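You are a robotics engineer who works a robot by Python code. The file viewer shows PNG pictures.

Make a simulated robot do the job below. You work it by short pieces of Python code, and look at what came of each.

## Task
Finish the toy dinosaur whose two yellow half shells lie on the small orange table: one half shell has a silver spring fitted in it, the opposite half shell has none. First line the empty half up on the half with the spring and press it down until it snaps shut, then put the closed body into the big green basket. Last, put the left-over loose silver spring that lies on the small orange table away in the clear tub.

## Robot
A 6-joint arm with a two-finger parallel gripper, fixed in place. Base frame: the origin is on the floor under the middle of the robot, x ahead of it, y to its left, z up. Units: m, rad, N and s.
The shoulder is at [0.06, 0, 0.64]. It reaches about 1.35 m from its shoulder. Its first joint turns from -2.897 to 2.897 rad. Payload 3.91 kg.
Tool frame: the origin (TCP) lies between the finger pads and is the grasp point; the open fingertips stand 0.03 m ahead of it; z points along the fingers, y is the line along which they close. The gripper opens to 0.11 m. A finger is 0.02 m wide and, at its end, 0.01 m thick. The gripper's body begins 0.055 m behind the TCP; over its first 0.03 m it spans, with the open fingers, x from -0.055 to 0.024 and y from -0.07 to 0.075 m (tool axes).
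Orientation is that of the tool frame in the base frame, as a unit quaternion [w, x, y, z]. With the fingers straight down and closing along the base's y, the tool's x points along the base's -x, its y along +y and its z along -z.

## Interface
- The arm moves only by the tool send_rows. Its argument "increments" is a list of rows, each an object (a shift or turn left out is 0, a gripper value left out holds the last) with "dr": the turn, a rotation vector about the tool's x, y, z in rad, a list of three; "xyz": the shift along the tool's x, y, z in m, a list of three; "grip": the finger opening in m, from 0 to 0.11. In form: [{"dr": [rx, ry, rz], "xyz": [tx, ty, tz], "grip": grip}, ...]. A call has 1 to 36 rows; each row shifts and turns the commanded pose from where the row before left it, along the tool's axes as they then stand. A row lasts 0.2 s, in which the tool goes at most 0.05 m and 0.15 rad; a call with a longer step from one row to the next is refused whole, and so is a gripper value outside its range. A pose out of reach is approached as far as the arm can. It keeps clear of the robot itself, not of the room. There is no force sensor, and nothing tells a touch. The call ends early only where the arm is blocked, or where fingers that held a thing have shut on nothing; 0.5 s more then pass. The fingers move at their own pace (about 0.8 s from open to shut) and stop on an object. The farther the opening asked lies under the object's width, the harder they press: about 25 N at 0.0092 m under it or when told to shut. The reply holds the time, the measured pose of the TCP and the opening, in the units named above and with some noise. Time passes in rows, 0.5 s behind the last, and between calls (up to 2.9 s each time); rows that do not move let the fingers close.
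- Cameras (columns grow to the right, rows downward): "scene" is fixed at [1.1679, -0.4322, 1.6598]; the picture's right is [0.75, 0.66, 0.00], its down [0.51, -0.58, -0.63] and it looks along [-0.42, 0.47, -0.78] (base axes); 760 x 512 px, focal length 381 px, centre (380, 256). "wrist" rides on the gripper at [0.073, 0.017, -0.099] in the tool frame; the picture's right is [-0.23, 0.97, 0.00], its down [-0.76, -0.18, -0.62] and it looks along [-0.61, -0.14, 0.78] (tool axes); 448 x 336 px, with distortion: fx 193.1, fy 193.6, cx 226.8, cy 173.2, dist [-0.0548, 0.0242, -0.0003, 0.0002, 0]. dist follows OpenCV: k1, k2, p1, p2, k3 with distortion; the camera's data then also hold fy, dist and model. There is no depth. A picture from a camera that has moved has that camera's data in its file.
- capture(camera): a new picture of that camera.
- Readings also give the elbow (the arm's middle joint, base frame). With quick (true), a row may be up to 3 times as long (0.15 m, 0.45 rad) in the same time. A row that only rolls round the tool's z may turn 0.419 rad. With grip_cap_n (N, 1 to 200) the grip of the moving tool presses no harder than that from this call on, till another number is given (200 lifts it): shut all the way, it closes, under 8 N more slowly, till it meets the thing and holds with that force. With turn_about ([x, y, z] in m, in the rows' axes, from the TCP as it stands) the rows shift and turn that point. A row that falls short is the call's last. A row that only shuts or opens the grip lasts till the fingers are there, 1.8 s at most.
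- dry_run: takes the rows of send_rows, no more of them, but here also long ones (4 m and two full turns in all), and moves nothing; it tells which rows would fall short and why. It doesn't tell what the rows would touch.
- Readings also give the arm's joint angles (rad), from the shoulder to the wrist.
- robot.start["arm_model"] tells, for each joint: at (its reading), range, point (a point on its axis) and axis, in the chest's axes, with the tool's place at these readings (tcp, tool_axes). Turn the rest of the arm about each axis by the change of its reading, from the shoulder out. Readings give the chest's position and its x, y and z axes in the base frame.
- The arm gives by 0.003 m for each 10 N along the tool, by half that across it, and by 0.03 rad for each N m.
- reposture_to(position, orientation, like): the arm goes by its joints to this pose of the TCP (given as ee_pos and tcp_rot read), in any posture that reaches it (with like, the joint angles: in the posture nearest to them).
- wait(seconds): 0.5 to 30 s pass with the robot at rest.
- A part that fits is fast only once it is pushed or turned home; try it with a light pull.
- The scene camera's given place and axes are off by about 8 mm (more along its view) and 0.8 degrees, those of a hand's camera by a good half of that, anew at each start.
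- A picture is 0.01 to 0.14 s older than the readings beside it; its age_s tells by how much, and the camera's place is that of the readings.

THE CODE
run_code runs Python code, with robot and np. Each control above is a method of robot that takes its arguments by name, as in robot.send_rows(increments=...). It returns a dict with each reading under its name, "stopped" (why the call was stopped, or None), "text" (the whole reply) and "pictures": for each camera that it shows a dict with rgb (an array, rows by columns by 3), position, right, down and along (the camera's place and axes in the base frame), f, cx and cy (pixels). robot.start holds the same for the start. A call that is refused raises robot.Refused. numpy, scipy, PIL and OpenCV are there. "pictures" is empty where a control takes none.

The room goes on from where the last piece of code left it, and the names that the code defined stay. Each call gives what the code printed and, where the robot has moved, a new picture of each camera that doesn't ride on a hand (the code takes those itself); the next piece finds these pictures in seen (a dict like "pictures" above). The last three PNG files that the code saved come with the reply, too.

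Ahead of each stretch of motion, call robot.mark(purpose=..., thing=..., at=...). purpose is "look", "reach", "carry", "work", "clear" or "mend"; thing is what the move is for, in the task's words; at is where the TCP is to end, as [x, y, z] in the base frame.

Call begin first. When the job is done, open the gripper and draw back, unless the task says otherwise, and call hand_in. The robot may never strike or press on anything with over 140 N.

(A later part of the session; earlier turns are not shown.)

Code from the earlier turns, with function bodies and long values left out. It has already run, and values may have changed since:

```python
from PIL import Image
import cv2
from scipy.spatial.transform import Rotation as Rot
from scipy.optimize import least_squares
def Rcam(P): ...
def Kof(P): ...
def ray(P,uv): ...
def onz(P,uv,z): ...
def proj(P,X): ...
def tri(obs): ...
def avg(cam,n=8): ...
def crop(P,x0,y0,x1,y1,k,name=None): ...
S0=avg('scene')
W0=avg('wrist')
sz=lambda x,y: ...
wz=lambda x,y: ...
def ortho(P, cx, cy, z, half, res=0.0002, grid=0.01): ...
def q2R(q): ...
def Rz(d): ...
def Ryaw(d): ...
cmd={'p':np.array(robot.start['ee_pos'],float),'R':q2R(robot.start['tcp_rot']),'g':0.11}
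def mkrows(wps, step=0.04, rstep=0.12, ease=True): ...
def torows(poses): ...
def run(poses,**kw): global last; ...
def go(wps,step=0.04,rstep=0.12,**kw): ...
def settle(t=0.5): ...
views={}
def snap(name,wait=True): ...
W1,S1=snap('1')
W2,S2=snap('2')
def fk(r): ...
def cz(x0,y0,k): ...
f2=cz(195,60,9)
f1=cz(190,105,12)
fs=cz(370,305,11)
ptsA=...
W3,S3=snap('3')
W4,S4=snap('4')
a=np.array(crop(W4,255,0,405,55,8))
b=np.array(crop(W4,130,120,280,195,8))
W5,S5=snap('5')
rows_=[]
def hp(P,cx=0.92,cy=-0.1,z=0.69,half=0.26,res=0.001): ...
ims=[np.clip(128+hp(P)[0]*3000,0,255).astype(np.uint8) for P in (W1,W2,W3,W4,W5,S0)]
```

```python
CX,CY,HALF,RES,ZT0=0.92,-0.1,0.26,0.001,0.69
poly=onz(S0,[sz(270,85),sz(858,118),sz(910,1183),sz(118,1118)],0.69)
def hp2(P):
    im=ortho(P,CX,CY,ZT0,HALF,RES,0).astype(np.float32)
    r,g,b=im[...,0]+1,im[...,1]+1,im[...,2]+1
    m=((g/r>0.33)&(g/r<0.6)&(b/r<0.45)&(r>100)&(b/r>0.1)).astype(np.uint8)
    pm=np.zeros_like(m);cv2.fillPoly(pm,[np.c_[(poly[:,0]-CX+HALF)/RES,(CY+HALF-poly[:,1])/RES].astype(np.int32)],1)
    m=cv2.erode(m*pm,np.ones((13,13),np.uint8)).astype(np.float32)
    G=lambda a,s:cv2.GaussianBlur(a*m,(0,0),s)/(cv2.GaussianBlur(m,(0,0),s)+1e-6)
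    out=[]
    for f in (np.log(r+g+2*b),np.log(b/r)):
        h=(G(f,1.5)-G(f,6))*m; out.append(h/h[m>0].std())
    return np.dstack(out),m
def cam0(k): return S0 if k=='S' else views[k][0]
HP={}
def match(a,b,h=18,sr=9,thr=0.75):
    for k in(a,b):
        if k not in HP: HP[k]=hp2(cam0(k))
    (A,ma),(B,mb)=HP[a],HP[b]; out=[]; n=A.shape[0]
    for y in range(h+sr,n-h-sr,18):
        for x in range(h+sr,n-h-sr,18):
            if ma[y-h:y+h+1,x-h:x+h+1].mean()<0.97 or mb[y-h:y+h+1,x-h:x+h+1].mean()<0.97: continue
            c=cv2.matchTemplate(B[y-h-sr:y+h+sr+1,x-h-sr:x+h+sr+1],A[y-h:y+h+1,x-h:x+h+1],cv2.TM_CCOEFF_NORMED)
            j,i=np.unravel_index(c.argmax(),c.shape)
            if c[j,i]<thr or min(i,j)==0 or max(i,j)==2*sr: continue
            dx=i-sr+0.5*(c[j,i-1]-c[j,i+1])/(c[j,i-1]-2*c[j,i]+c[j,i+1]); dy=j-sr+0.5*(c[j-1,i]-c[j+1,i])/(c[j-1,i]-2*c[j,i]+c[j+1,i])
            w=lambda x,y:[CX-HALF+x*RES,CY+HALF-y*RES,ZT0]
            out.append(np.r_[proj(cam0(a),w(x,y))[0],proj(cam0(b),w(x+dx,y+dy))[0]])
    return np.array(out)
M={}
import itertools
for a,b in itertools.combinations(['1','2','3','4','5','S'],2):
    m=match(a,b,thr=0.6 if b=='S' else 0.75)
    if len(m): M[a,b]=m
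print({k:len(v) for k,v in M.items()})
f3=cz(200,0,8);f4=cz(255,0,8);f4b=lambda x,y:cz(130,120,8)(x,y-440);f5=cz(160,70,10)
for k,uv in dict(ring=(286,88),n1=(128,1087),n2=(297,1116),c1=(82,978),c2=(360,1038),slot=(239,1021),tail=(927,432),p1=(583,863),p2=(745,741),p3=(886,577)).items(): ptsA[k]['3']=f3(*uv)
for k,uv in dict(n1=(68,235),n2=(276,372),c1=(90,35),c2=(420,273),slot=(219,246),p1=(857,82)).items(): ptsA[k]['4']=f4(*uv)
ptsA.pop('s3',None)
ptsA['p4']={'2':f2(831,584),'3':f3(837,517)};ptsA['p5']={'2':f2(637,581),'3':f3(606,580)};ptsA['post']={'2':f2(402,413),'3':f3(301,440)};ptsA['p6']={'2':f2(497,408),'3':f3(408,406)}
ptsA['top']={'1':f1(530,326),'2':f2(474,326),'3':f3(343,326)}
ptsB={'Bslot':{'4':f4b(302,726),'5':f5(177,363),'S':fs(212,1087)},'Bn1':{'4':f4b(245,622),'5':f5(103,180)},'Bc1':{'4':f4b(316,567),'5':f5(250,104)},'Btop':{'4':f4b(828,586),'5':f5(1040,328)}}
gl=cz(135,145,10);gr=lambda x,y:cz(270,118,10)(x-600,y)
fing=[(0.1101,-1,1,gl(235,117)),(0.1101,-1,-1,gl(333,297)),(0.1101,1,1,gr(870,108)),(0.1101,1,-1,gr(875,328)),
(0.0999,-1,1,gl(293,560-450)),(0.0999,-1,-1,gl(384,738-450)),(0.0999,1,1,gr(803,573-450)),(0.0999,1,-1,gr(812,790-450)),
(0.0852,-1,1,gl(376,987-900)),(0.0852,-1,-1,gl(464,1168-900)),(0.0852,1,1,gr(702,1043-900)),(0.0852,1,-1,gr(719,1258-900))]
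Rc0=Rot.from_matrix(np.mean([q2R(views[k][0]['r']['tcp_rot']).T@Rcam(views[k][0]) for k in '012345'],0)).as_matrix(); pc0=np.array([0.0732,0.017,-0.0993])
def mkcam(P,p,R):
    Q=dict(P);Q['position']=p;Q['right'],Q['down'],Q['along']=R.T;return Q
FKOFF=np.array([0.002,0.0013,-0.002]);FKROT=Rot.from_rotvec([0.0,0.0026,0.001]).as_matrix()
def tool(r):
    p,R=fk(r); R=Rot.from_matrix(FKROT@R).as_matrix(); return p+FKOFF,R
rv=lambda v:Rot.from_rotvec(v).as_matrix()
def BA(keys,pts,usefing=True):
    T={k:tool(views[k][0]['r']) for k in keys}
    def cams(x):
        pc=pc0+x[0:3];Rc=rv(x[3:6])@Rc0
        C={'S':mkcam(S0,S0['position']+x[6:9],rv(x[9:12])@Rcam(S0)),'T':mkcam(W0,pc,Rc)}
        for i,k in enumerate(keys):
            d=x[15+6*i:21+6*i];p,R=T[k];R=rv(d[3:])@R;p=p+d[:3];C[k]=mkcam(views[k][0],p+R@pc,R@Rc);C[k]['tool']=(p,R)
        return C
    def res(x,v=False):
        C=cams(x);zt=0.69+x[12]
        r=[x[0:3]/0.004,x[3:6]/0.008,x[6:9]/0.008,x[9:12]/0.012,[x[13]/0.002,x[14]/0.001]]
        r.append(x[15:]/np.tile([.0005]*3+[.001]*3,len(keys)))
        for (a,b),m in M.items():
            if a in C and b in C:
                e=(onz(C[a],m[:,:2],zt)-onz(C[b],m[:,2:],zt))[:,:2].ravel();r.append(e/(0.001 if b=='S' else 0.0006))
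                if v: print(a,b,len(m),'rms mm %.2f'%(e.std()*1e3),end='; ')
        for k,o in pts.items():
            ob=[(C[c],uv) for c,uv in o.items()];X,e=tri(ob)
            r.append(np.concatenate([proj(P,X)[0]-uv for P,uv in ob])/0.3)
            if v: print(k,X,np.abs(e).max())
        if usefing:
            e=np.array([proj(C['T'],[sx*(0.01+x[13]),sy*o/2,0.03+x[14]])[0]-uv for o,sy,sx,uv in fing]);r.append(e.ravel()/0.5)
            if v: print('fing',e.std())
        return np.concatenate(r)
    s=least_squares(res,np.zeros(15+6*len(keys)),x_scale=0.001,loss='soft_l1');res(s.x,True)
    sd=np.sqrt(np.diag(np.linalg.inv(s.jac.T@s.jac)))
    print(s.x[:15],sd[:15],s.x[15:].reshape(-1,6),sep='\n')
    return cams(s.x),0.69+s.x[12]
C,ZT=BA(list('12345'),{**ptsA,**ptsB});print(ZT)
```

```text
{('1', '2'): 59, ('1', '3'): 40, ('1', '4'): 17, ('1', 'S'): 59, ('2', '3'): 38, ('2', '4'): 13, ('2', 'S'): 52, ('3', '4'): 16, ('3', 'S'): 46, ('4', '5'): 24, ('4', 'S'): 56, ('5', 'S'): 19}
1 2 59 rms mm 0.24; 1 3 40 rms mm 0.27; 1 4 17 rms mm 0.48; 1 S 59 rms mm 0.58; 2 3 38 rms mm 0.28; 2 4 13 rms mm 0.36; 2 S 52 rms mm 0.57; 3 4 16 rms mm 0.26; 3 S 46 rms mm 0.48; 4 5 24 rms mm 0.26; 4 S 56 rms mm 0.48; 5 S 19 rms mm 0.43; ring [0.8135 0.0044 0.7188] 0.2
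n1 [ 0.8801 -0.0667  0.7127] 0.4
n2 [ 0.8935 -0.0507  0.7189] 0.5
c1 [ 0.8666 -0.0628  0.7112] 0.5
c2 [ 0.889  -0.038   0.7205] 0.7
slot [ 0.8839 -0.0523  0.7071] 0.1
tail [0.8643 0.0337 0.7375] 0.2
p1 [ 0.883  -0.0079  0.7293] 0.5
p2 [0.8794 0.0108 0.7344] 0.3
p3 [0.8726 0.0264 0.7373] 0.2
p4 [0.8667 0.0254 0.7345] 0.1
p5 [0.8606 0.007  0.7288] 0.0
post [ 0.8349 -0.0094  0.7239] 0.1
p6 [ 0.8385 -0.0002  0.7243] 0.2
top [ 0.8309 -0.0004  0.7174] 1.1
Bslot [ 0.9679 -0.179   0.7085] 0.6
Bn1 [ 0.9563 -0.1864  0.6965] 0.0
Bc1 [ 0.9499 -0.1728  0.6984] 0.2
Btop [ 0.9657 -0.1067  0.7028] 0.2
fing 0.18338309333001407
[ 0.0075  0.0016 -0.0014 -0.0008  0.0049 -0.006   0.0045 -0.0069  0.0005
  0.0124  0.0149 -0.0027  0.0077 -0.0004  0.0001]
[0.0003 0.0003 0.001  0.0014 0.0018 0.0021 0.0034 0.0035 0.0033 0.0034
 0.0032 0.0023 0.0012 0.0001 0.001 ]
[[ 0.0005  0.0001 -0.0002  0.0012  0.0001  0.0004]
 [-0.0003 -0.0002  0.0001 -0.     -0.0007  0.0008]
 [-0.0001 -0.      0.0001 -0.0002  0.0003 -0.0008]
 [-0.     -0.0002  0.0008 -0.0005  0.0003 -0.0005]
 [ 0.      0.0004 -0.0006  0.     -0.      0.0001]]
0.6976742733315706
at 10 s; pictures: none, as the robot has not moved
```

```python
XA={k:tri([(C[c],uv) for c,uv in o.items()])[0] for k,o in ptsA.items()}
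ks=['n1','n2','c1','c2','tail','p1','p2','p3','p4','p5','p6']
Q=np.array([XA[k] for k in ks]);cA=Q.mean(0);nA=np.linalg.svd(Q-cA)[2][2];nA*=np.sign(nA[2])
print(nA,np.degrees(np.arccos(nA[2])))
ex=(XA['c2']-XA['c1'])+(XA['n2']-XA['n1']);ex-=nA*(ex@nA);ex/=np.linalg.norm(ex);ey=np.cross(nA,ex)
RA=np.c_[ex,ey,nA];oA=(XA['n1']+XA['n2'])/2;oA-=nA*((oA-cA)@nA)
print(RA,oA)
for k in XA: print(k,np.round(RA.T@(XA[k]-oA)*1e3,1))
def planeview(P,o,R,h=0,res=0.00016,x0=-0.03,x1=0.075,y0=-0.01,y1=0.11):
    xs=np.arange(x0,x1,res);ys=np.arange(y1,y0,-res);X,Y=np.meshgrid(xs,ys)
    uv=proj(P,o+np.c_[X.ravel(),Y.ravel(),np.full(X.size,h)]@R.T).astype(np.float32).reshape(*X.shape,2)
    im=cv2.remap(P['rgb'],uv[...,0],uv[...,1],cv2.INTER_CUBIC)
    for gx in np.arange(-0.02,x1,0.01):
        cv2.putText(im,'%d'%round(gx*1e3),(int((gx-x0)/res)-8,12),0,0.4,(255,255,255))
        for gy in np.arange(0,y1,0.01):
            cv2.circle(im,(int(round((gx-x0)/res)),int(round((y1-gy)/res))),2,(0,0,255),-1)
            cv2.putText(im,'%d'%round(gy*1e3),(0,int((y1-gy)/res)+4),0,0.4,(255,255,255))
    return im
RB=Rz(0);oB=np.array([0.9675,-0.1865,ZT])
Image.fromarray(np.hstack([planeview(C['3'],oA,RA),planeview(C['2'],oA,RA)])).save('a.png')
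Image.fromarray(np.hstack([planeview(C['5'],oB,RB),planeview(C['S'],oB,RB)])).save('b.png')
Image.fromarray(np.hstack([planeview(C['1'],oA,RA),planeview(C['S'],oA,RA)])).save('c.png')
```

```text
[-0.1532 -0.2629  0.9526] 17.71758242179436
[[ 0.6315 -0.7601 -0.1532]
 [ 0.7154  0.6473 -0.2629]
 [ 0.2991  0.0564  0.9526]] [ 0.8868 -0.0587  0.7156]
ring [-0.3 96.8 -2.3]
n1 [-10.9  -0.2   0.4]
n2 [10.9  0.2  0.1]
c1 [-17.   12.5  -0. ]
c2 [17.6 12.  -1. ]
slot [ 0.2  5.9 -9.3]
tail [58.4 78.1  0.1]
p1 [38.  36.5  0.4]
p2 [50.6 51.7  0.9]
p3 [58.4 67.1  0.5]
p4 [53.1 70.8 -1. ]
p5 [34.4 63.1 -0.7]
post [ 5.  71.8  2.9]
p6 [13.9 75.1  0.3]
top [ 6.9 80.3 -5. ]
at 10 s; pictures: a.png, b.png, c.png
```

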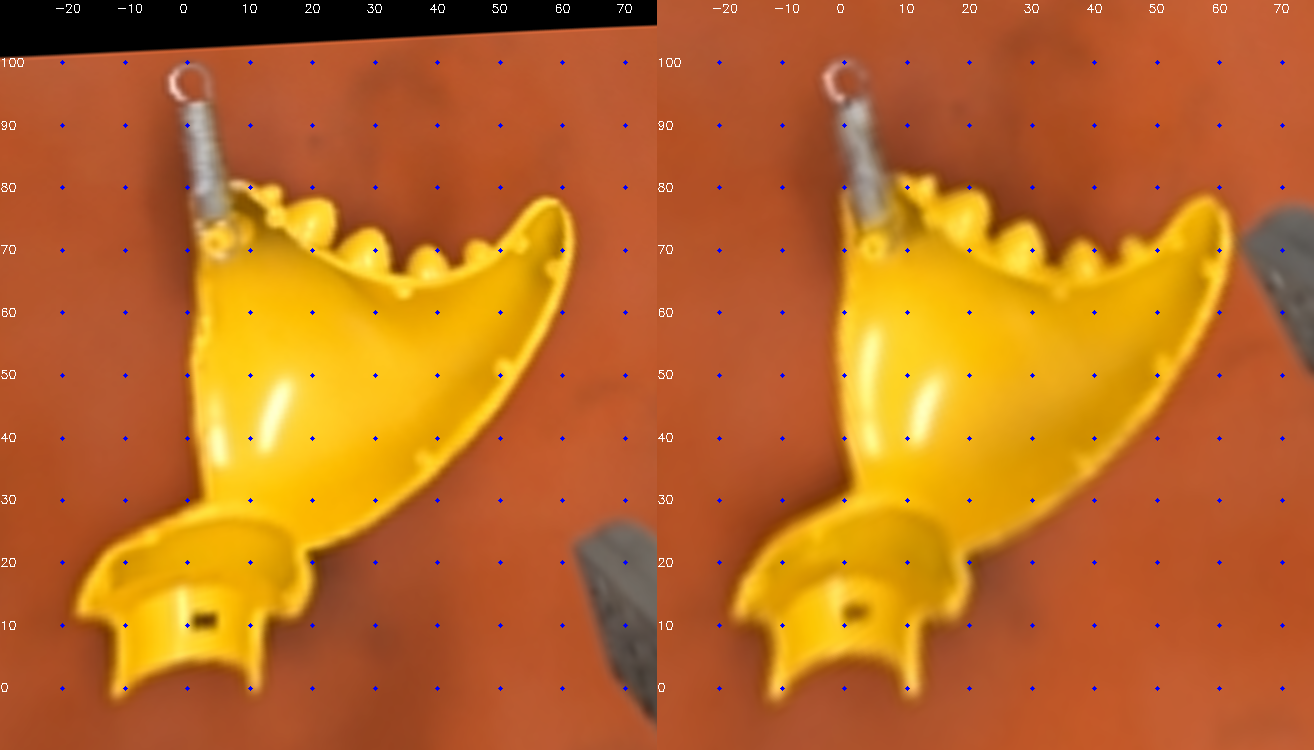

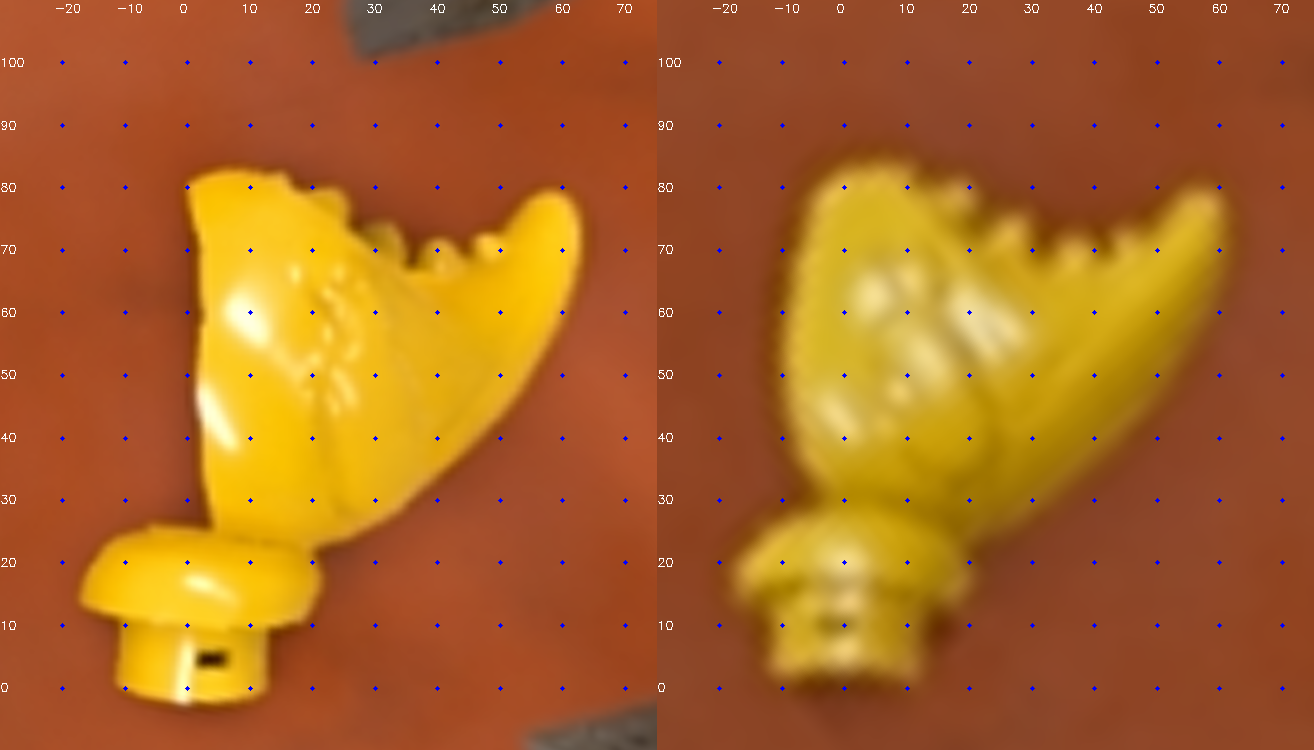

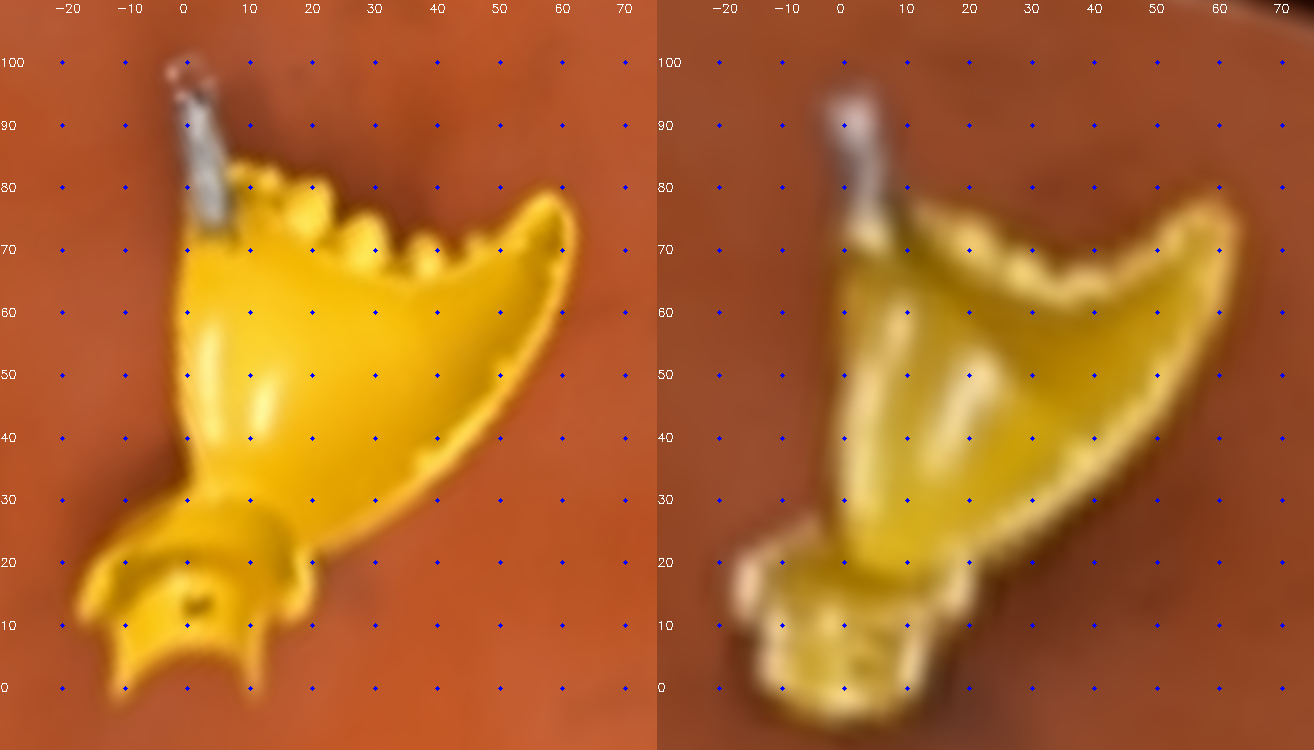

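```python
oB=np.array([0.968,-0.185,ZT]);RB=Rz(-0.3)
pc,Rc=C['T']['position'],Rcam(C['T'])
def wcam(W):
    p,R=tool(W['r']);Q=mkcam(W,p+R@pc,R@Rc);Q['tool']=(p,R);return Q
def toolerr(r):
    p,R=tool(r);return p-cmd['p'],Rot.from_matrix(R@cmd['R'].T).as_rotvec()
print(toolerr(W5['r']))
off=toolerr(W5['r'])[0]
pg=oB+RB@np.array([0.0133,0.0395,0.0301+0.0015]);Rg=Ryaw(-6.3)
robot.mark(purpose='reach',thing='the empty half shell',at=pg.tolist())
r=go([(pg+[0,0,0.024]-off,Rg,0.098),(pg+[0,0,0.008]-off,Rg,0.098)],step=0.016)
W6,S6=snap('6');C['6']=wcam(W6);print(toolerr(W6['r']),C['6']['tool'][0]-pg)
crop(W6,0,0,448,336,3,'w.png')
Image.fromarray(np.hstack([planeview(C['5'],oB,RB),planeview(C['6'],oB,RB)])).save('b.png')
```

```text
(array([-0.0015, -0.0011,  0.0027]), array([ 0.0006,  0.0038, -0.0045]))
t 11.3 pos [0.9817, -0.1438, 0.7346] err mm [-1.3  0.7 -0. ] rot err [-0.002   0.0001 -0.0041] open 0.0981 stopped None q [0.155, 0.651, 0.0, 1.255, -0.002, 1.229, -0.042]
settled [0.9821, -0.1437, 0.7341] err mm [-0.9  0.8 -0.5] rot [-0.002   0.0001 -0.0041] open 0.0981
(array([-0.    ,  0.0004, -0.0006]), array([-0.0015,  0.002 , -0.0015])) [0.0014 0.0015 0.0047]
at 12 s; pictures: scene, w.png, b.png
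```

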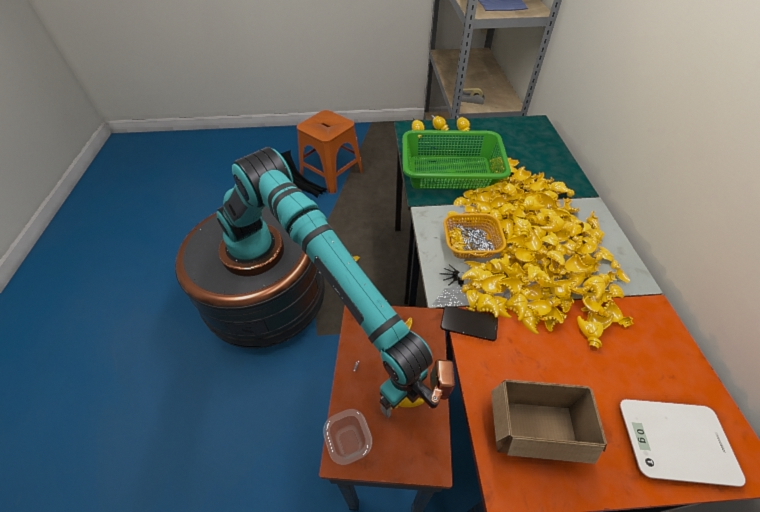

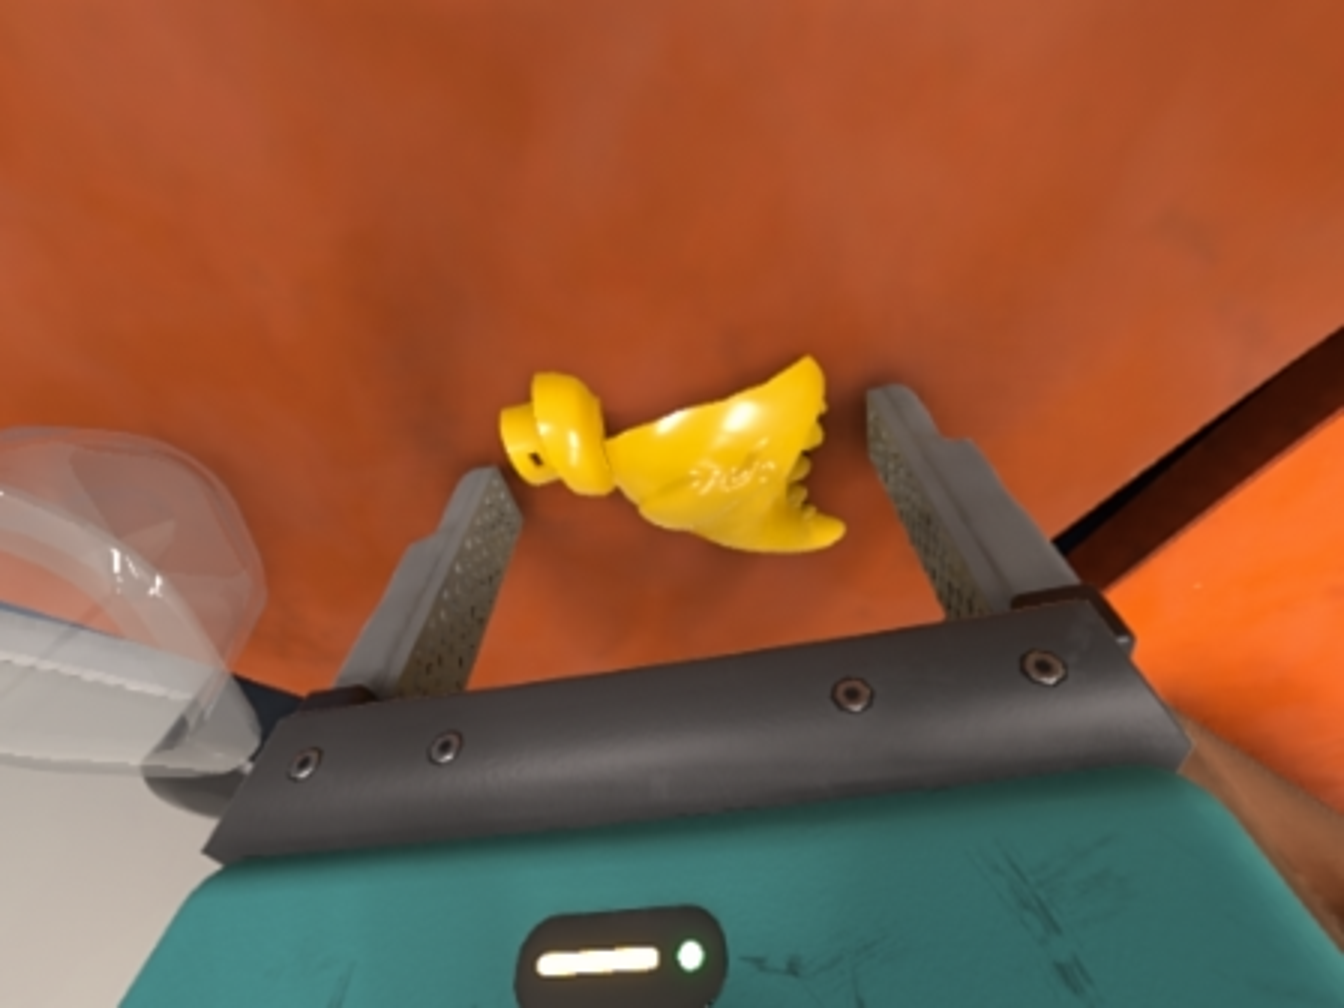

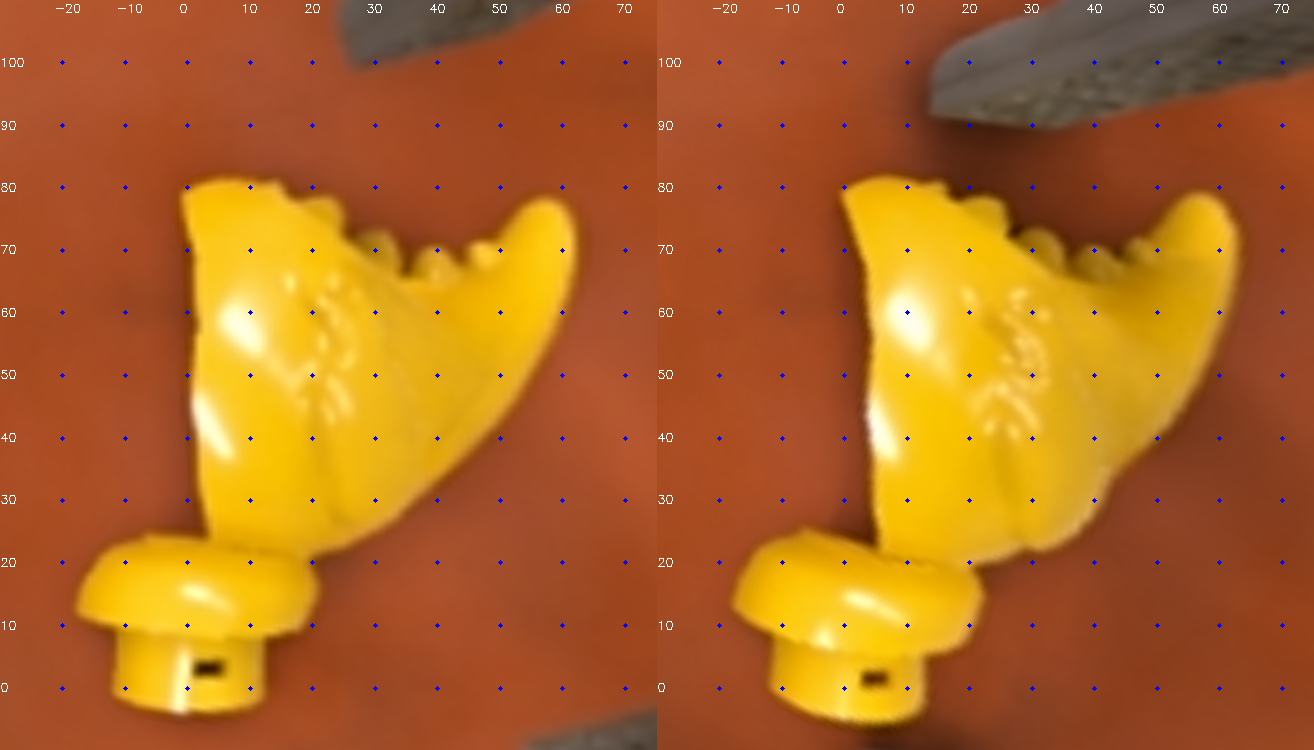

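```python
for a in ['3','4','5']:
    m=match(a,'6')
    if len(m): M[a,'6']=m
m=match('6','S',thr=.6);M['6','S']=m
C,ZT=BA(list('123456'),{**ptsA,**ptsB});print(ZT)
pc,Rc=C['T']['position'],Rcam(C['T'])
print(C['6']['tool'][0]-pg, tool(W6['r'])[0]-pg)
crop(W6,155,105,300,195,9,'a.png')
```

```text
1 2 59 rms mm 0.24; 1 3 40 rms mm 0.27; 1 4 17 rms mm 0.48; 1 S 59 rms mm 0.58; 2 3 38 rms mm 0.28; 2 4 13 rms mm 0.36; 2 S 52 rms mm 0.57; 3 4 16 rms mm 0.26; 3 S 46 rms mm 0.48; 4 5 24 rms mm 0.26; 4 S 56 rms mm 0.49; 5 S 19 rms mm 0.42; 3 6 5 rms mm 0.47; 4 6 25 rms mm 0.33; 5 6 16 rms mm 0.20; 6 S 21 rms mm 0.51; ring [0.8135 0.0044 0.7188] 0.2
n1 [ 0.8801 -0.0666  0.7127] 0.4
n2 [ 0.8935 -0.0506  0.7189] 0.5
c1 [ 0.8666 -0.0627  0.7112] 0.6
c2 [ 0.889  -0.0379  0.7205] 0.7
slot [ 0.8839 -0.0522  0.7071] 0.1
tail [0.8643 0.0337 0.7375] 0.2
p1 [ 0.883  -0.0078  0.7293] 0.5
p2 [0.8793 0.0109 0.7344] 0.3
p3 [0.8725 0.0265 0.7373] 0.2
p4 [0.8666 0.0255 0.7345] 0.1
p5 [0.8606 0.0071 0.7288] 0.0
post [ 0.8349 -0.0094  0.7239] 0.1
p6 [ 0.8384 -0.0001  0.7243] 0.2
top [ 0.8309 -0.0003  0.7174] 1.1
Bslot [ 0.968  -0.1788  0.7085] 0.6
Bn1 [ 0.9563 -0.1862  0.6964] 0.1
Bc1 [ 0.9499 -0.1726  0.6983] 0.2
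Btop [ 0.9657 -0.1065  0.7028] 0.2
fing 0.18250762876454213
[ 0.0075  0.0015 -0.0014 -0.0009  0.005  -0.007   0.0046 -0.006   0.0003
  0.0121  0.0147 -0.0017  0.0077 -0.0004  0.0001]
[0.0003 0.0003 0.001  0.0014 0.0017 0.0021 0.0032 0.0034 0.0032 0.0033
 0.0031 0.0022 0.0012 0.0001 0.001 ]
[[ 0.0005  0.0001 -0.0003  0.0013  0.0001  0.0004]
 [-0.0003 -0.0002  0.      0.     -0.0007  0.0008]
 [-0.      0.0001 -0.     -0.0002  0.0003 -0.0007]
 [ 0.     -0.      0.0007 -0.0002  0.0002 -0.0006]
 [-0.      0.0007 -0.0007  0.0001 -0.0001  0.0001]
 [-0.0001 -0.0006  0.0002 -0.0004  0.0001  0.0001]]
0.6976612947015467
[0.0013 0.0009 0.005 ] [0.0014 0.0015 0.0047]
at 12 s; pictures: a.png
```

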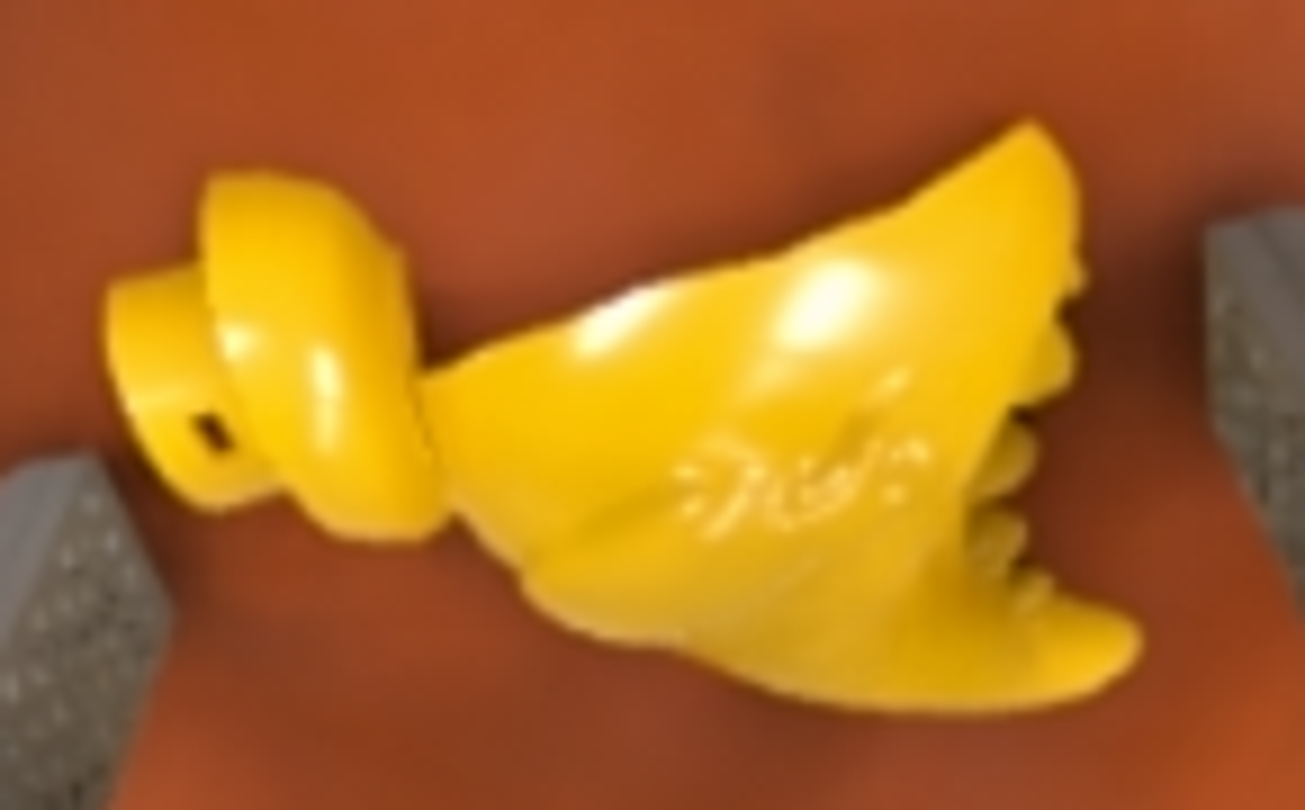

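```python
p=cmd['p']-np.array([0.0013,0.0009,0.0048])
r=run([(p,Rg,0.091),(p,Rg,0.085),(p,Rg,0.080),(p,Rg,0.075),(p,Rg,0.064)])
W7,S7=snap('7');C['7']=wcam(W7);print(toolerr(W7['r']),C['7']['tool'][0]-pg)
crop(W7,155,105,300,195,9,'a.png')
Image.fromarray(np.hstack([planeview(C['6'],oB,RB),planeview(C['7'],oB,RB)])).save('b.png')
```

```text
t 13.2 pos [0.9793, -0.146, 0.7304] err mm [-2.4 -0.6  0.6] rot err [ 0.0002  0.004  -0.0022] open 0.0793 stopped None q [0.157, 0.653, 0.0, 1.262, 0.0, 1.223, -0.044]
settled [0.9794, -0.1459, 0.7304] err mm [-2.3 -0.5  0.6] rot [ 0.0002  0.004  -0.0022] open 0.0794
(array([-0.0003, -0.    ,  0.0006]), array([ 0.0005,  0.0026, -0.0022])) [-0.0001  0.0002  0.0011]
at 14 s; pictures: scene, a.png, b.png
```

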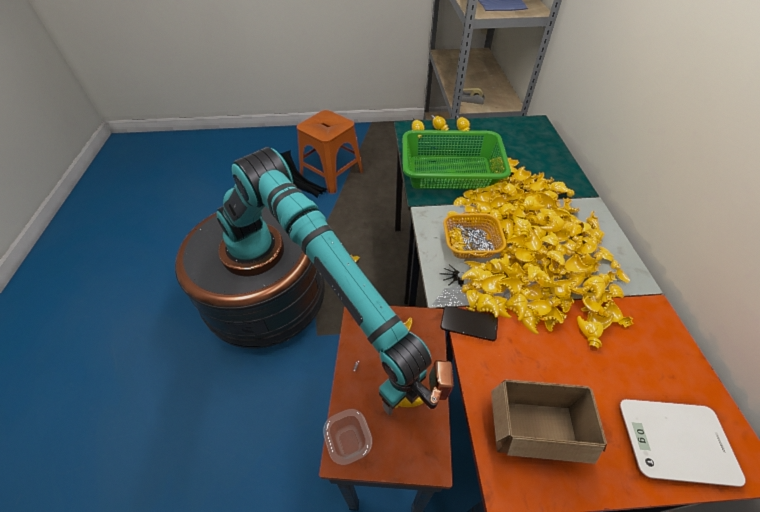

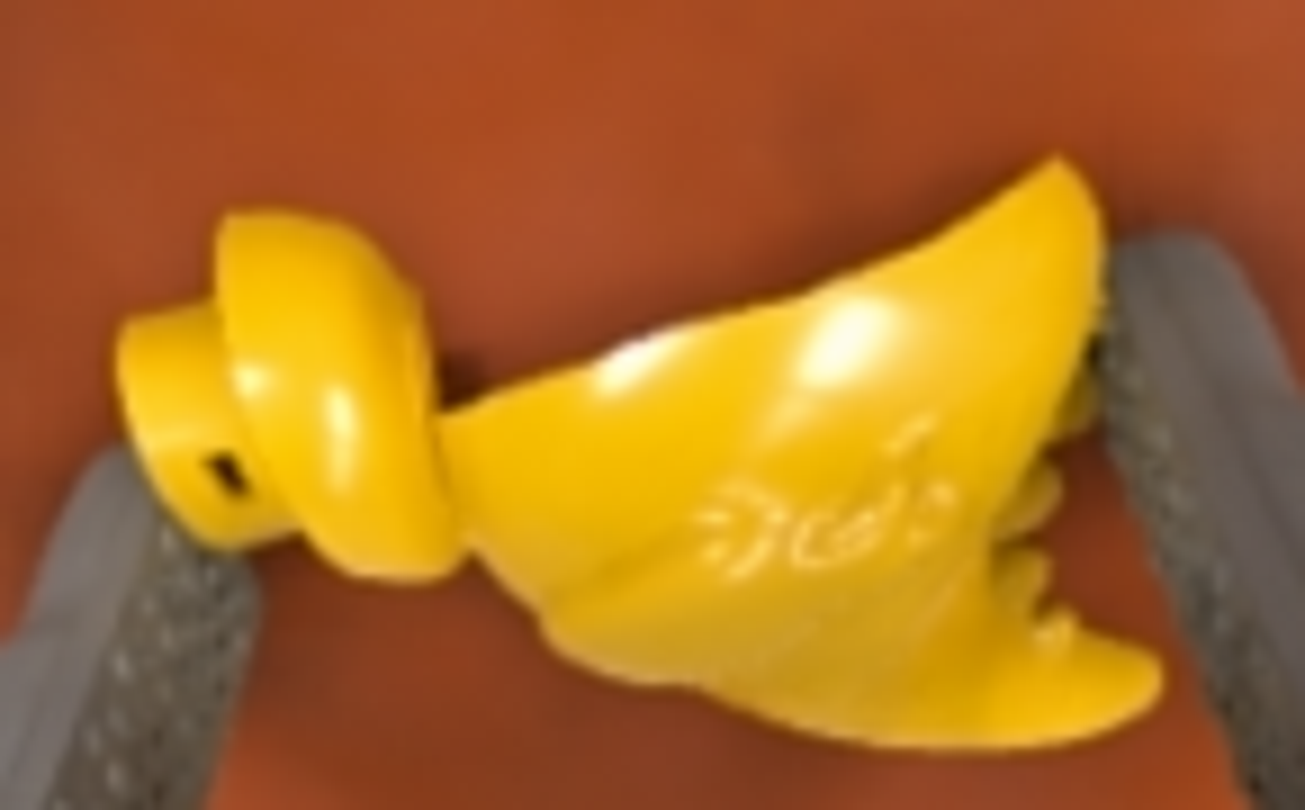

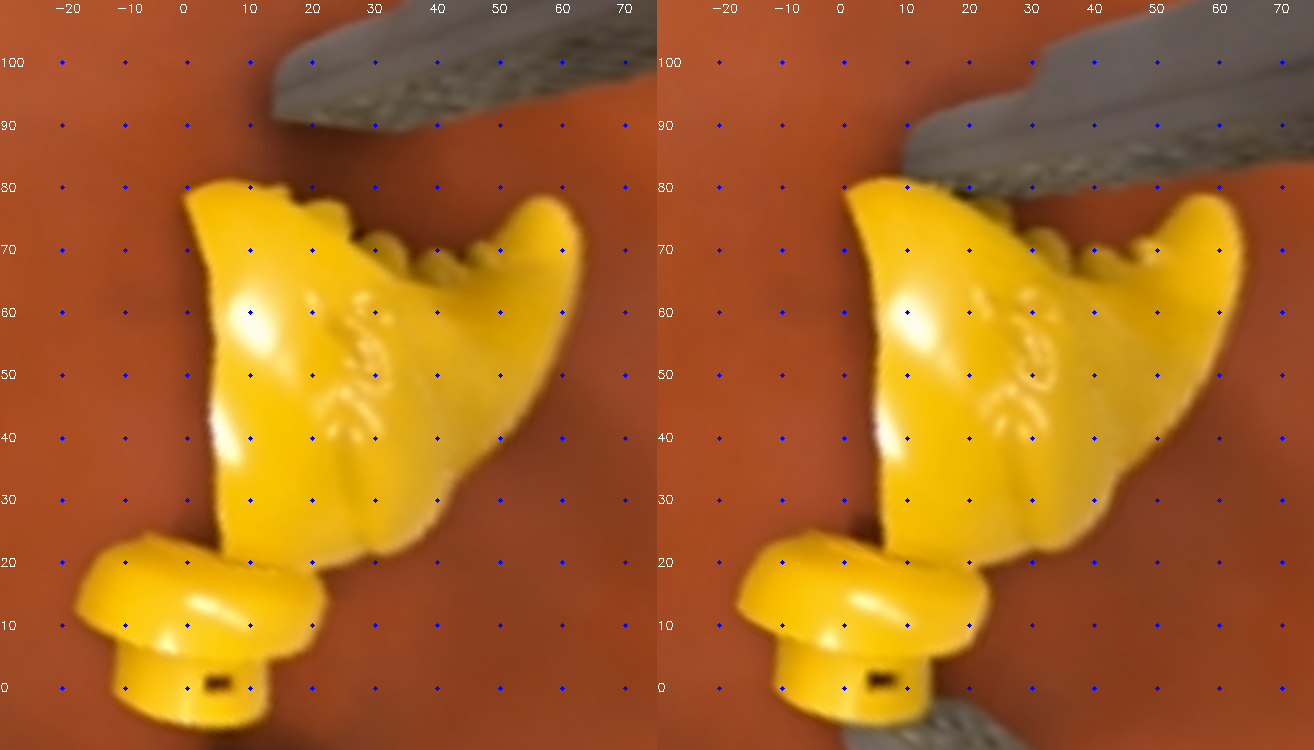

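```python
XA={k:tri([(C[c],uv) for c,uv in o.items()])[0] for k,o in ptsA.items()}
p7,R7=C['7']['tool']
oBt=R7.T@(oB+[0.0006,0.0001,0]-p7);RBt=R7.T@RB
print(oBt,RBt)
def toolfor(o,R):
    Rt=R@RBt.T;return o-Rt@oBt,Rt
pA,RtA=toolfor(oA,RA);print(pA,RtA)
def bez(ctrl,R1,n,g1=None,r0=0.0,r1=1.0,g_from=0.0):
    from scipy.special import comb
    ctrl=np.array([cmd['p']]+list(ctrl),float);m=len(ctrl)-1
    ts=np.linspace(0,1,400);B=sum(comb(m,i)*(ts**i*(1-ts)**(m-i))[:,None]*ctrl[i] for i in range(m+1))
    s=np.r_[0,np.cumsum(np.linalg.norm(np.diff(B,axis=0),axis=1))];s/=s[-1]
    v=np.minimum(1,np.minimum(np.arange(1,n+1),np.arange(n,0,-1))/2.5);u=np.cumsum(v)/v.sum()
    R0=cmd['R'];w=Rot.from_matrix(R0.T@R1).as_rotvec();g0=cmd['g'];g1=g0 if g1 is None else g1
    out=[(np.array([np.interp(t,s,B[:,j]) for j in range(3)]),R0@rv(w*np.clip((t-r0)/(r1-r0),0,1)),g0+(g1-g0)*float(np.clip((t-g_from)/(1-g_from),0,1))) for t in u]
    rows=torows(out);print('max step',max(np.linalg.norm(r['xyz']) for r in rows),max(np.linalg.norm(r['dr']) for r in rows))
    return out
pre=pA+0.025*nA
path=bez([cmd['p']+[0,0,0.08],pre+0.045*nA,pre],RtA,11,r0=0.08,r1=0.96)
outl=np.array([[-12,-1,0],[12,-1,0],[-18,12,0],[20,18,0],[45,40,0],[62,72,0],[57,78,0],[0,80,0],[28,90,2],[9,92,2],[0,-11,2],[18,-13,2]])*1e-3
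for p,R,g in path:
    X=(outl@RBt.T+oBt)@R.T+p;L=(X-oA)@RA
    print(p,'min z',X[:,2].min().round(3),'min h',L[:,2].min().round(3),'centre in A',L.mean(0))
print(robot.dry_run(increments=torows(path))['text'])
```

```text
[ 0.0082 -0.0407  0.0327] [[-0.9943  0.1067  0.0026]
 [ 0.1067  0.9943  0.0002]
 [-0.0026  0.0005 -1.    ]]
[ 0.8597 -0.0326  0.7527] [[-0.7094 -0.6884  0.1512]
 [-0.6429  0.7199  0.2614]
 [-0.2888  0.0882 -0.9533]]
max step 0.022439483989885246 0.10998142364069478
[ 0.9811 -0.145   0.7387] min z 0.706 min h -0.018 centre in A [-0.0023 -0.1335 -0.0006]
[ 0.9764 -0.1416  0.7557] min z 0.722 min h -0.001 centre in A [ 0.003  -0.1268  0.0151]
[ 0.9649 -0.1333  0.773 ] min z 0.738 min h 0.016 centre in A [ 0.0086 -0.1116  0.0309]
[ 0.95   -0.1223  0.7855] min z 0.749 min h 0.029 centre in A [ 0.0124 -0.0921  0.0419]
[ 0.9334 -0.1099  0.794 ] min z 0.756 min h 0.038 centre in A [ 0.0151 -0.0704  0.0491]
[ 0.916  -0.0966  0.7993] min z 0.76 min h 0.044 centre in A [ 0.0168 -0.0477  0.0531]
[ 0.8985 -0.0828  0.8016] min z 0.762 min h 0.048 centre in A [ 0.0179 -0.0244  0.0543]
[ 0.8813 -0.0684  0.8007] min z 0.76 min h 0.048 centre in A [ 0.0184 -0.0011  0.0523]
[ 0.8653 -0.0538  0.7952] min z 0.754 min h 0.043 centre in A [0.0185 0.0214 0.0458]
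[ 0.8563 -0.0428  0.7846] min z 0.743 min h 0.034 centre in A [0.0186 0.0357 0.0343]
[ 0.8559 -0.0392  0.7765] min z 0.735 min h 0.025 centre in A [0.0184 0.038  0.0257]
every row is in reach
at 14 s; pictures: scene
```

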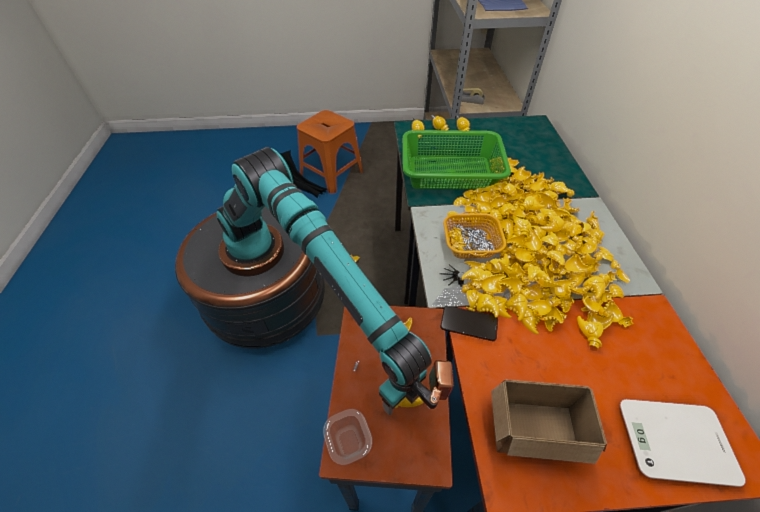

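```python
robot.mark(purpose='carry',thing='the empty half shell',at=pA.tolist())
r=run(path)
W8,S8=snap('8');C['8']=wcam(W8);print(toolerr(W8['r']))
crop(W8,145,75,320,195,8,'a.png')
p8,R8=C['8']['tool']
Image.fromarray(np.hstack([planeview(C['8'],oA,RA),planeview(C['8'],p8+R8@oBt,R8@RBt)])).save('b.png')
```

```text
t 16.5 pos [0.8562, -0.0407, 0.776] err mm [ 0.3 -1.5 -0.5] rot err [ 0.0022  0.0003 -0.0019] open 0.0794 stopped None q [0.122, 0.363, 0.0, 1.667, 0.335, 1.009, -1.035]
settled [0.8561, -0.0405, 0.776] err mm [ 0.2 -1.3 -0.5] rot [-0.0002  0.0016 -0.0038] open 0.0794
(array([-0.001 , -0.0007,  0.    ]), array([-0.0006,  0.0013, -0.0028]))
at 17 s; pictures: scene, a.png, b.png
```

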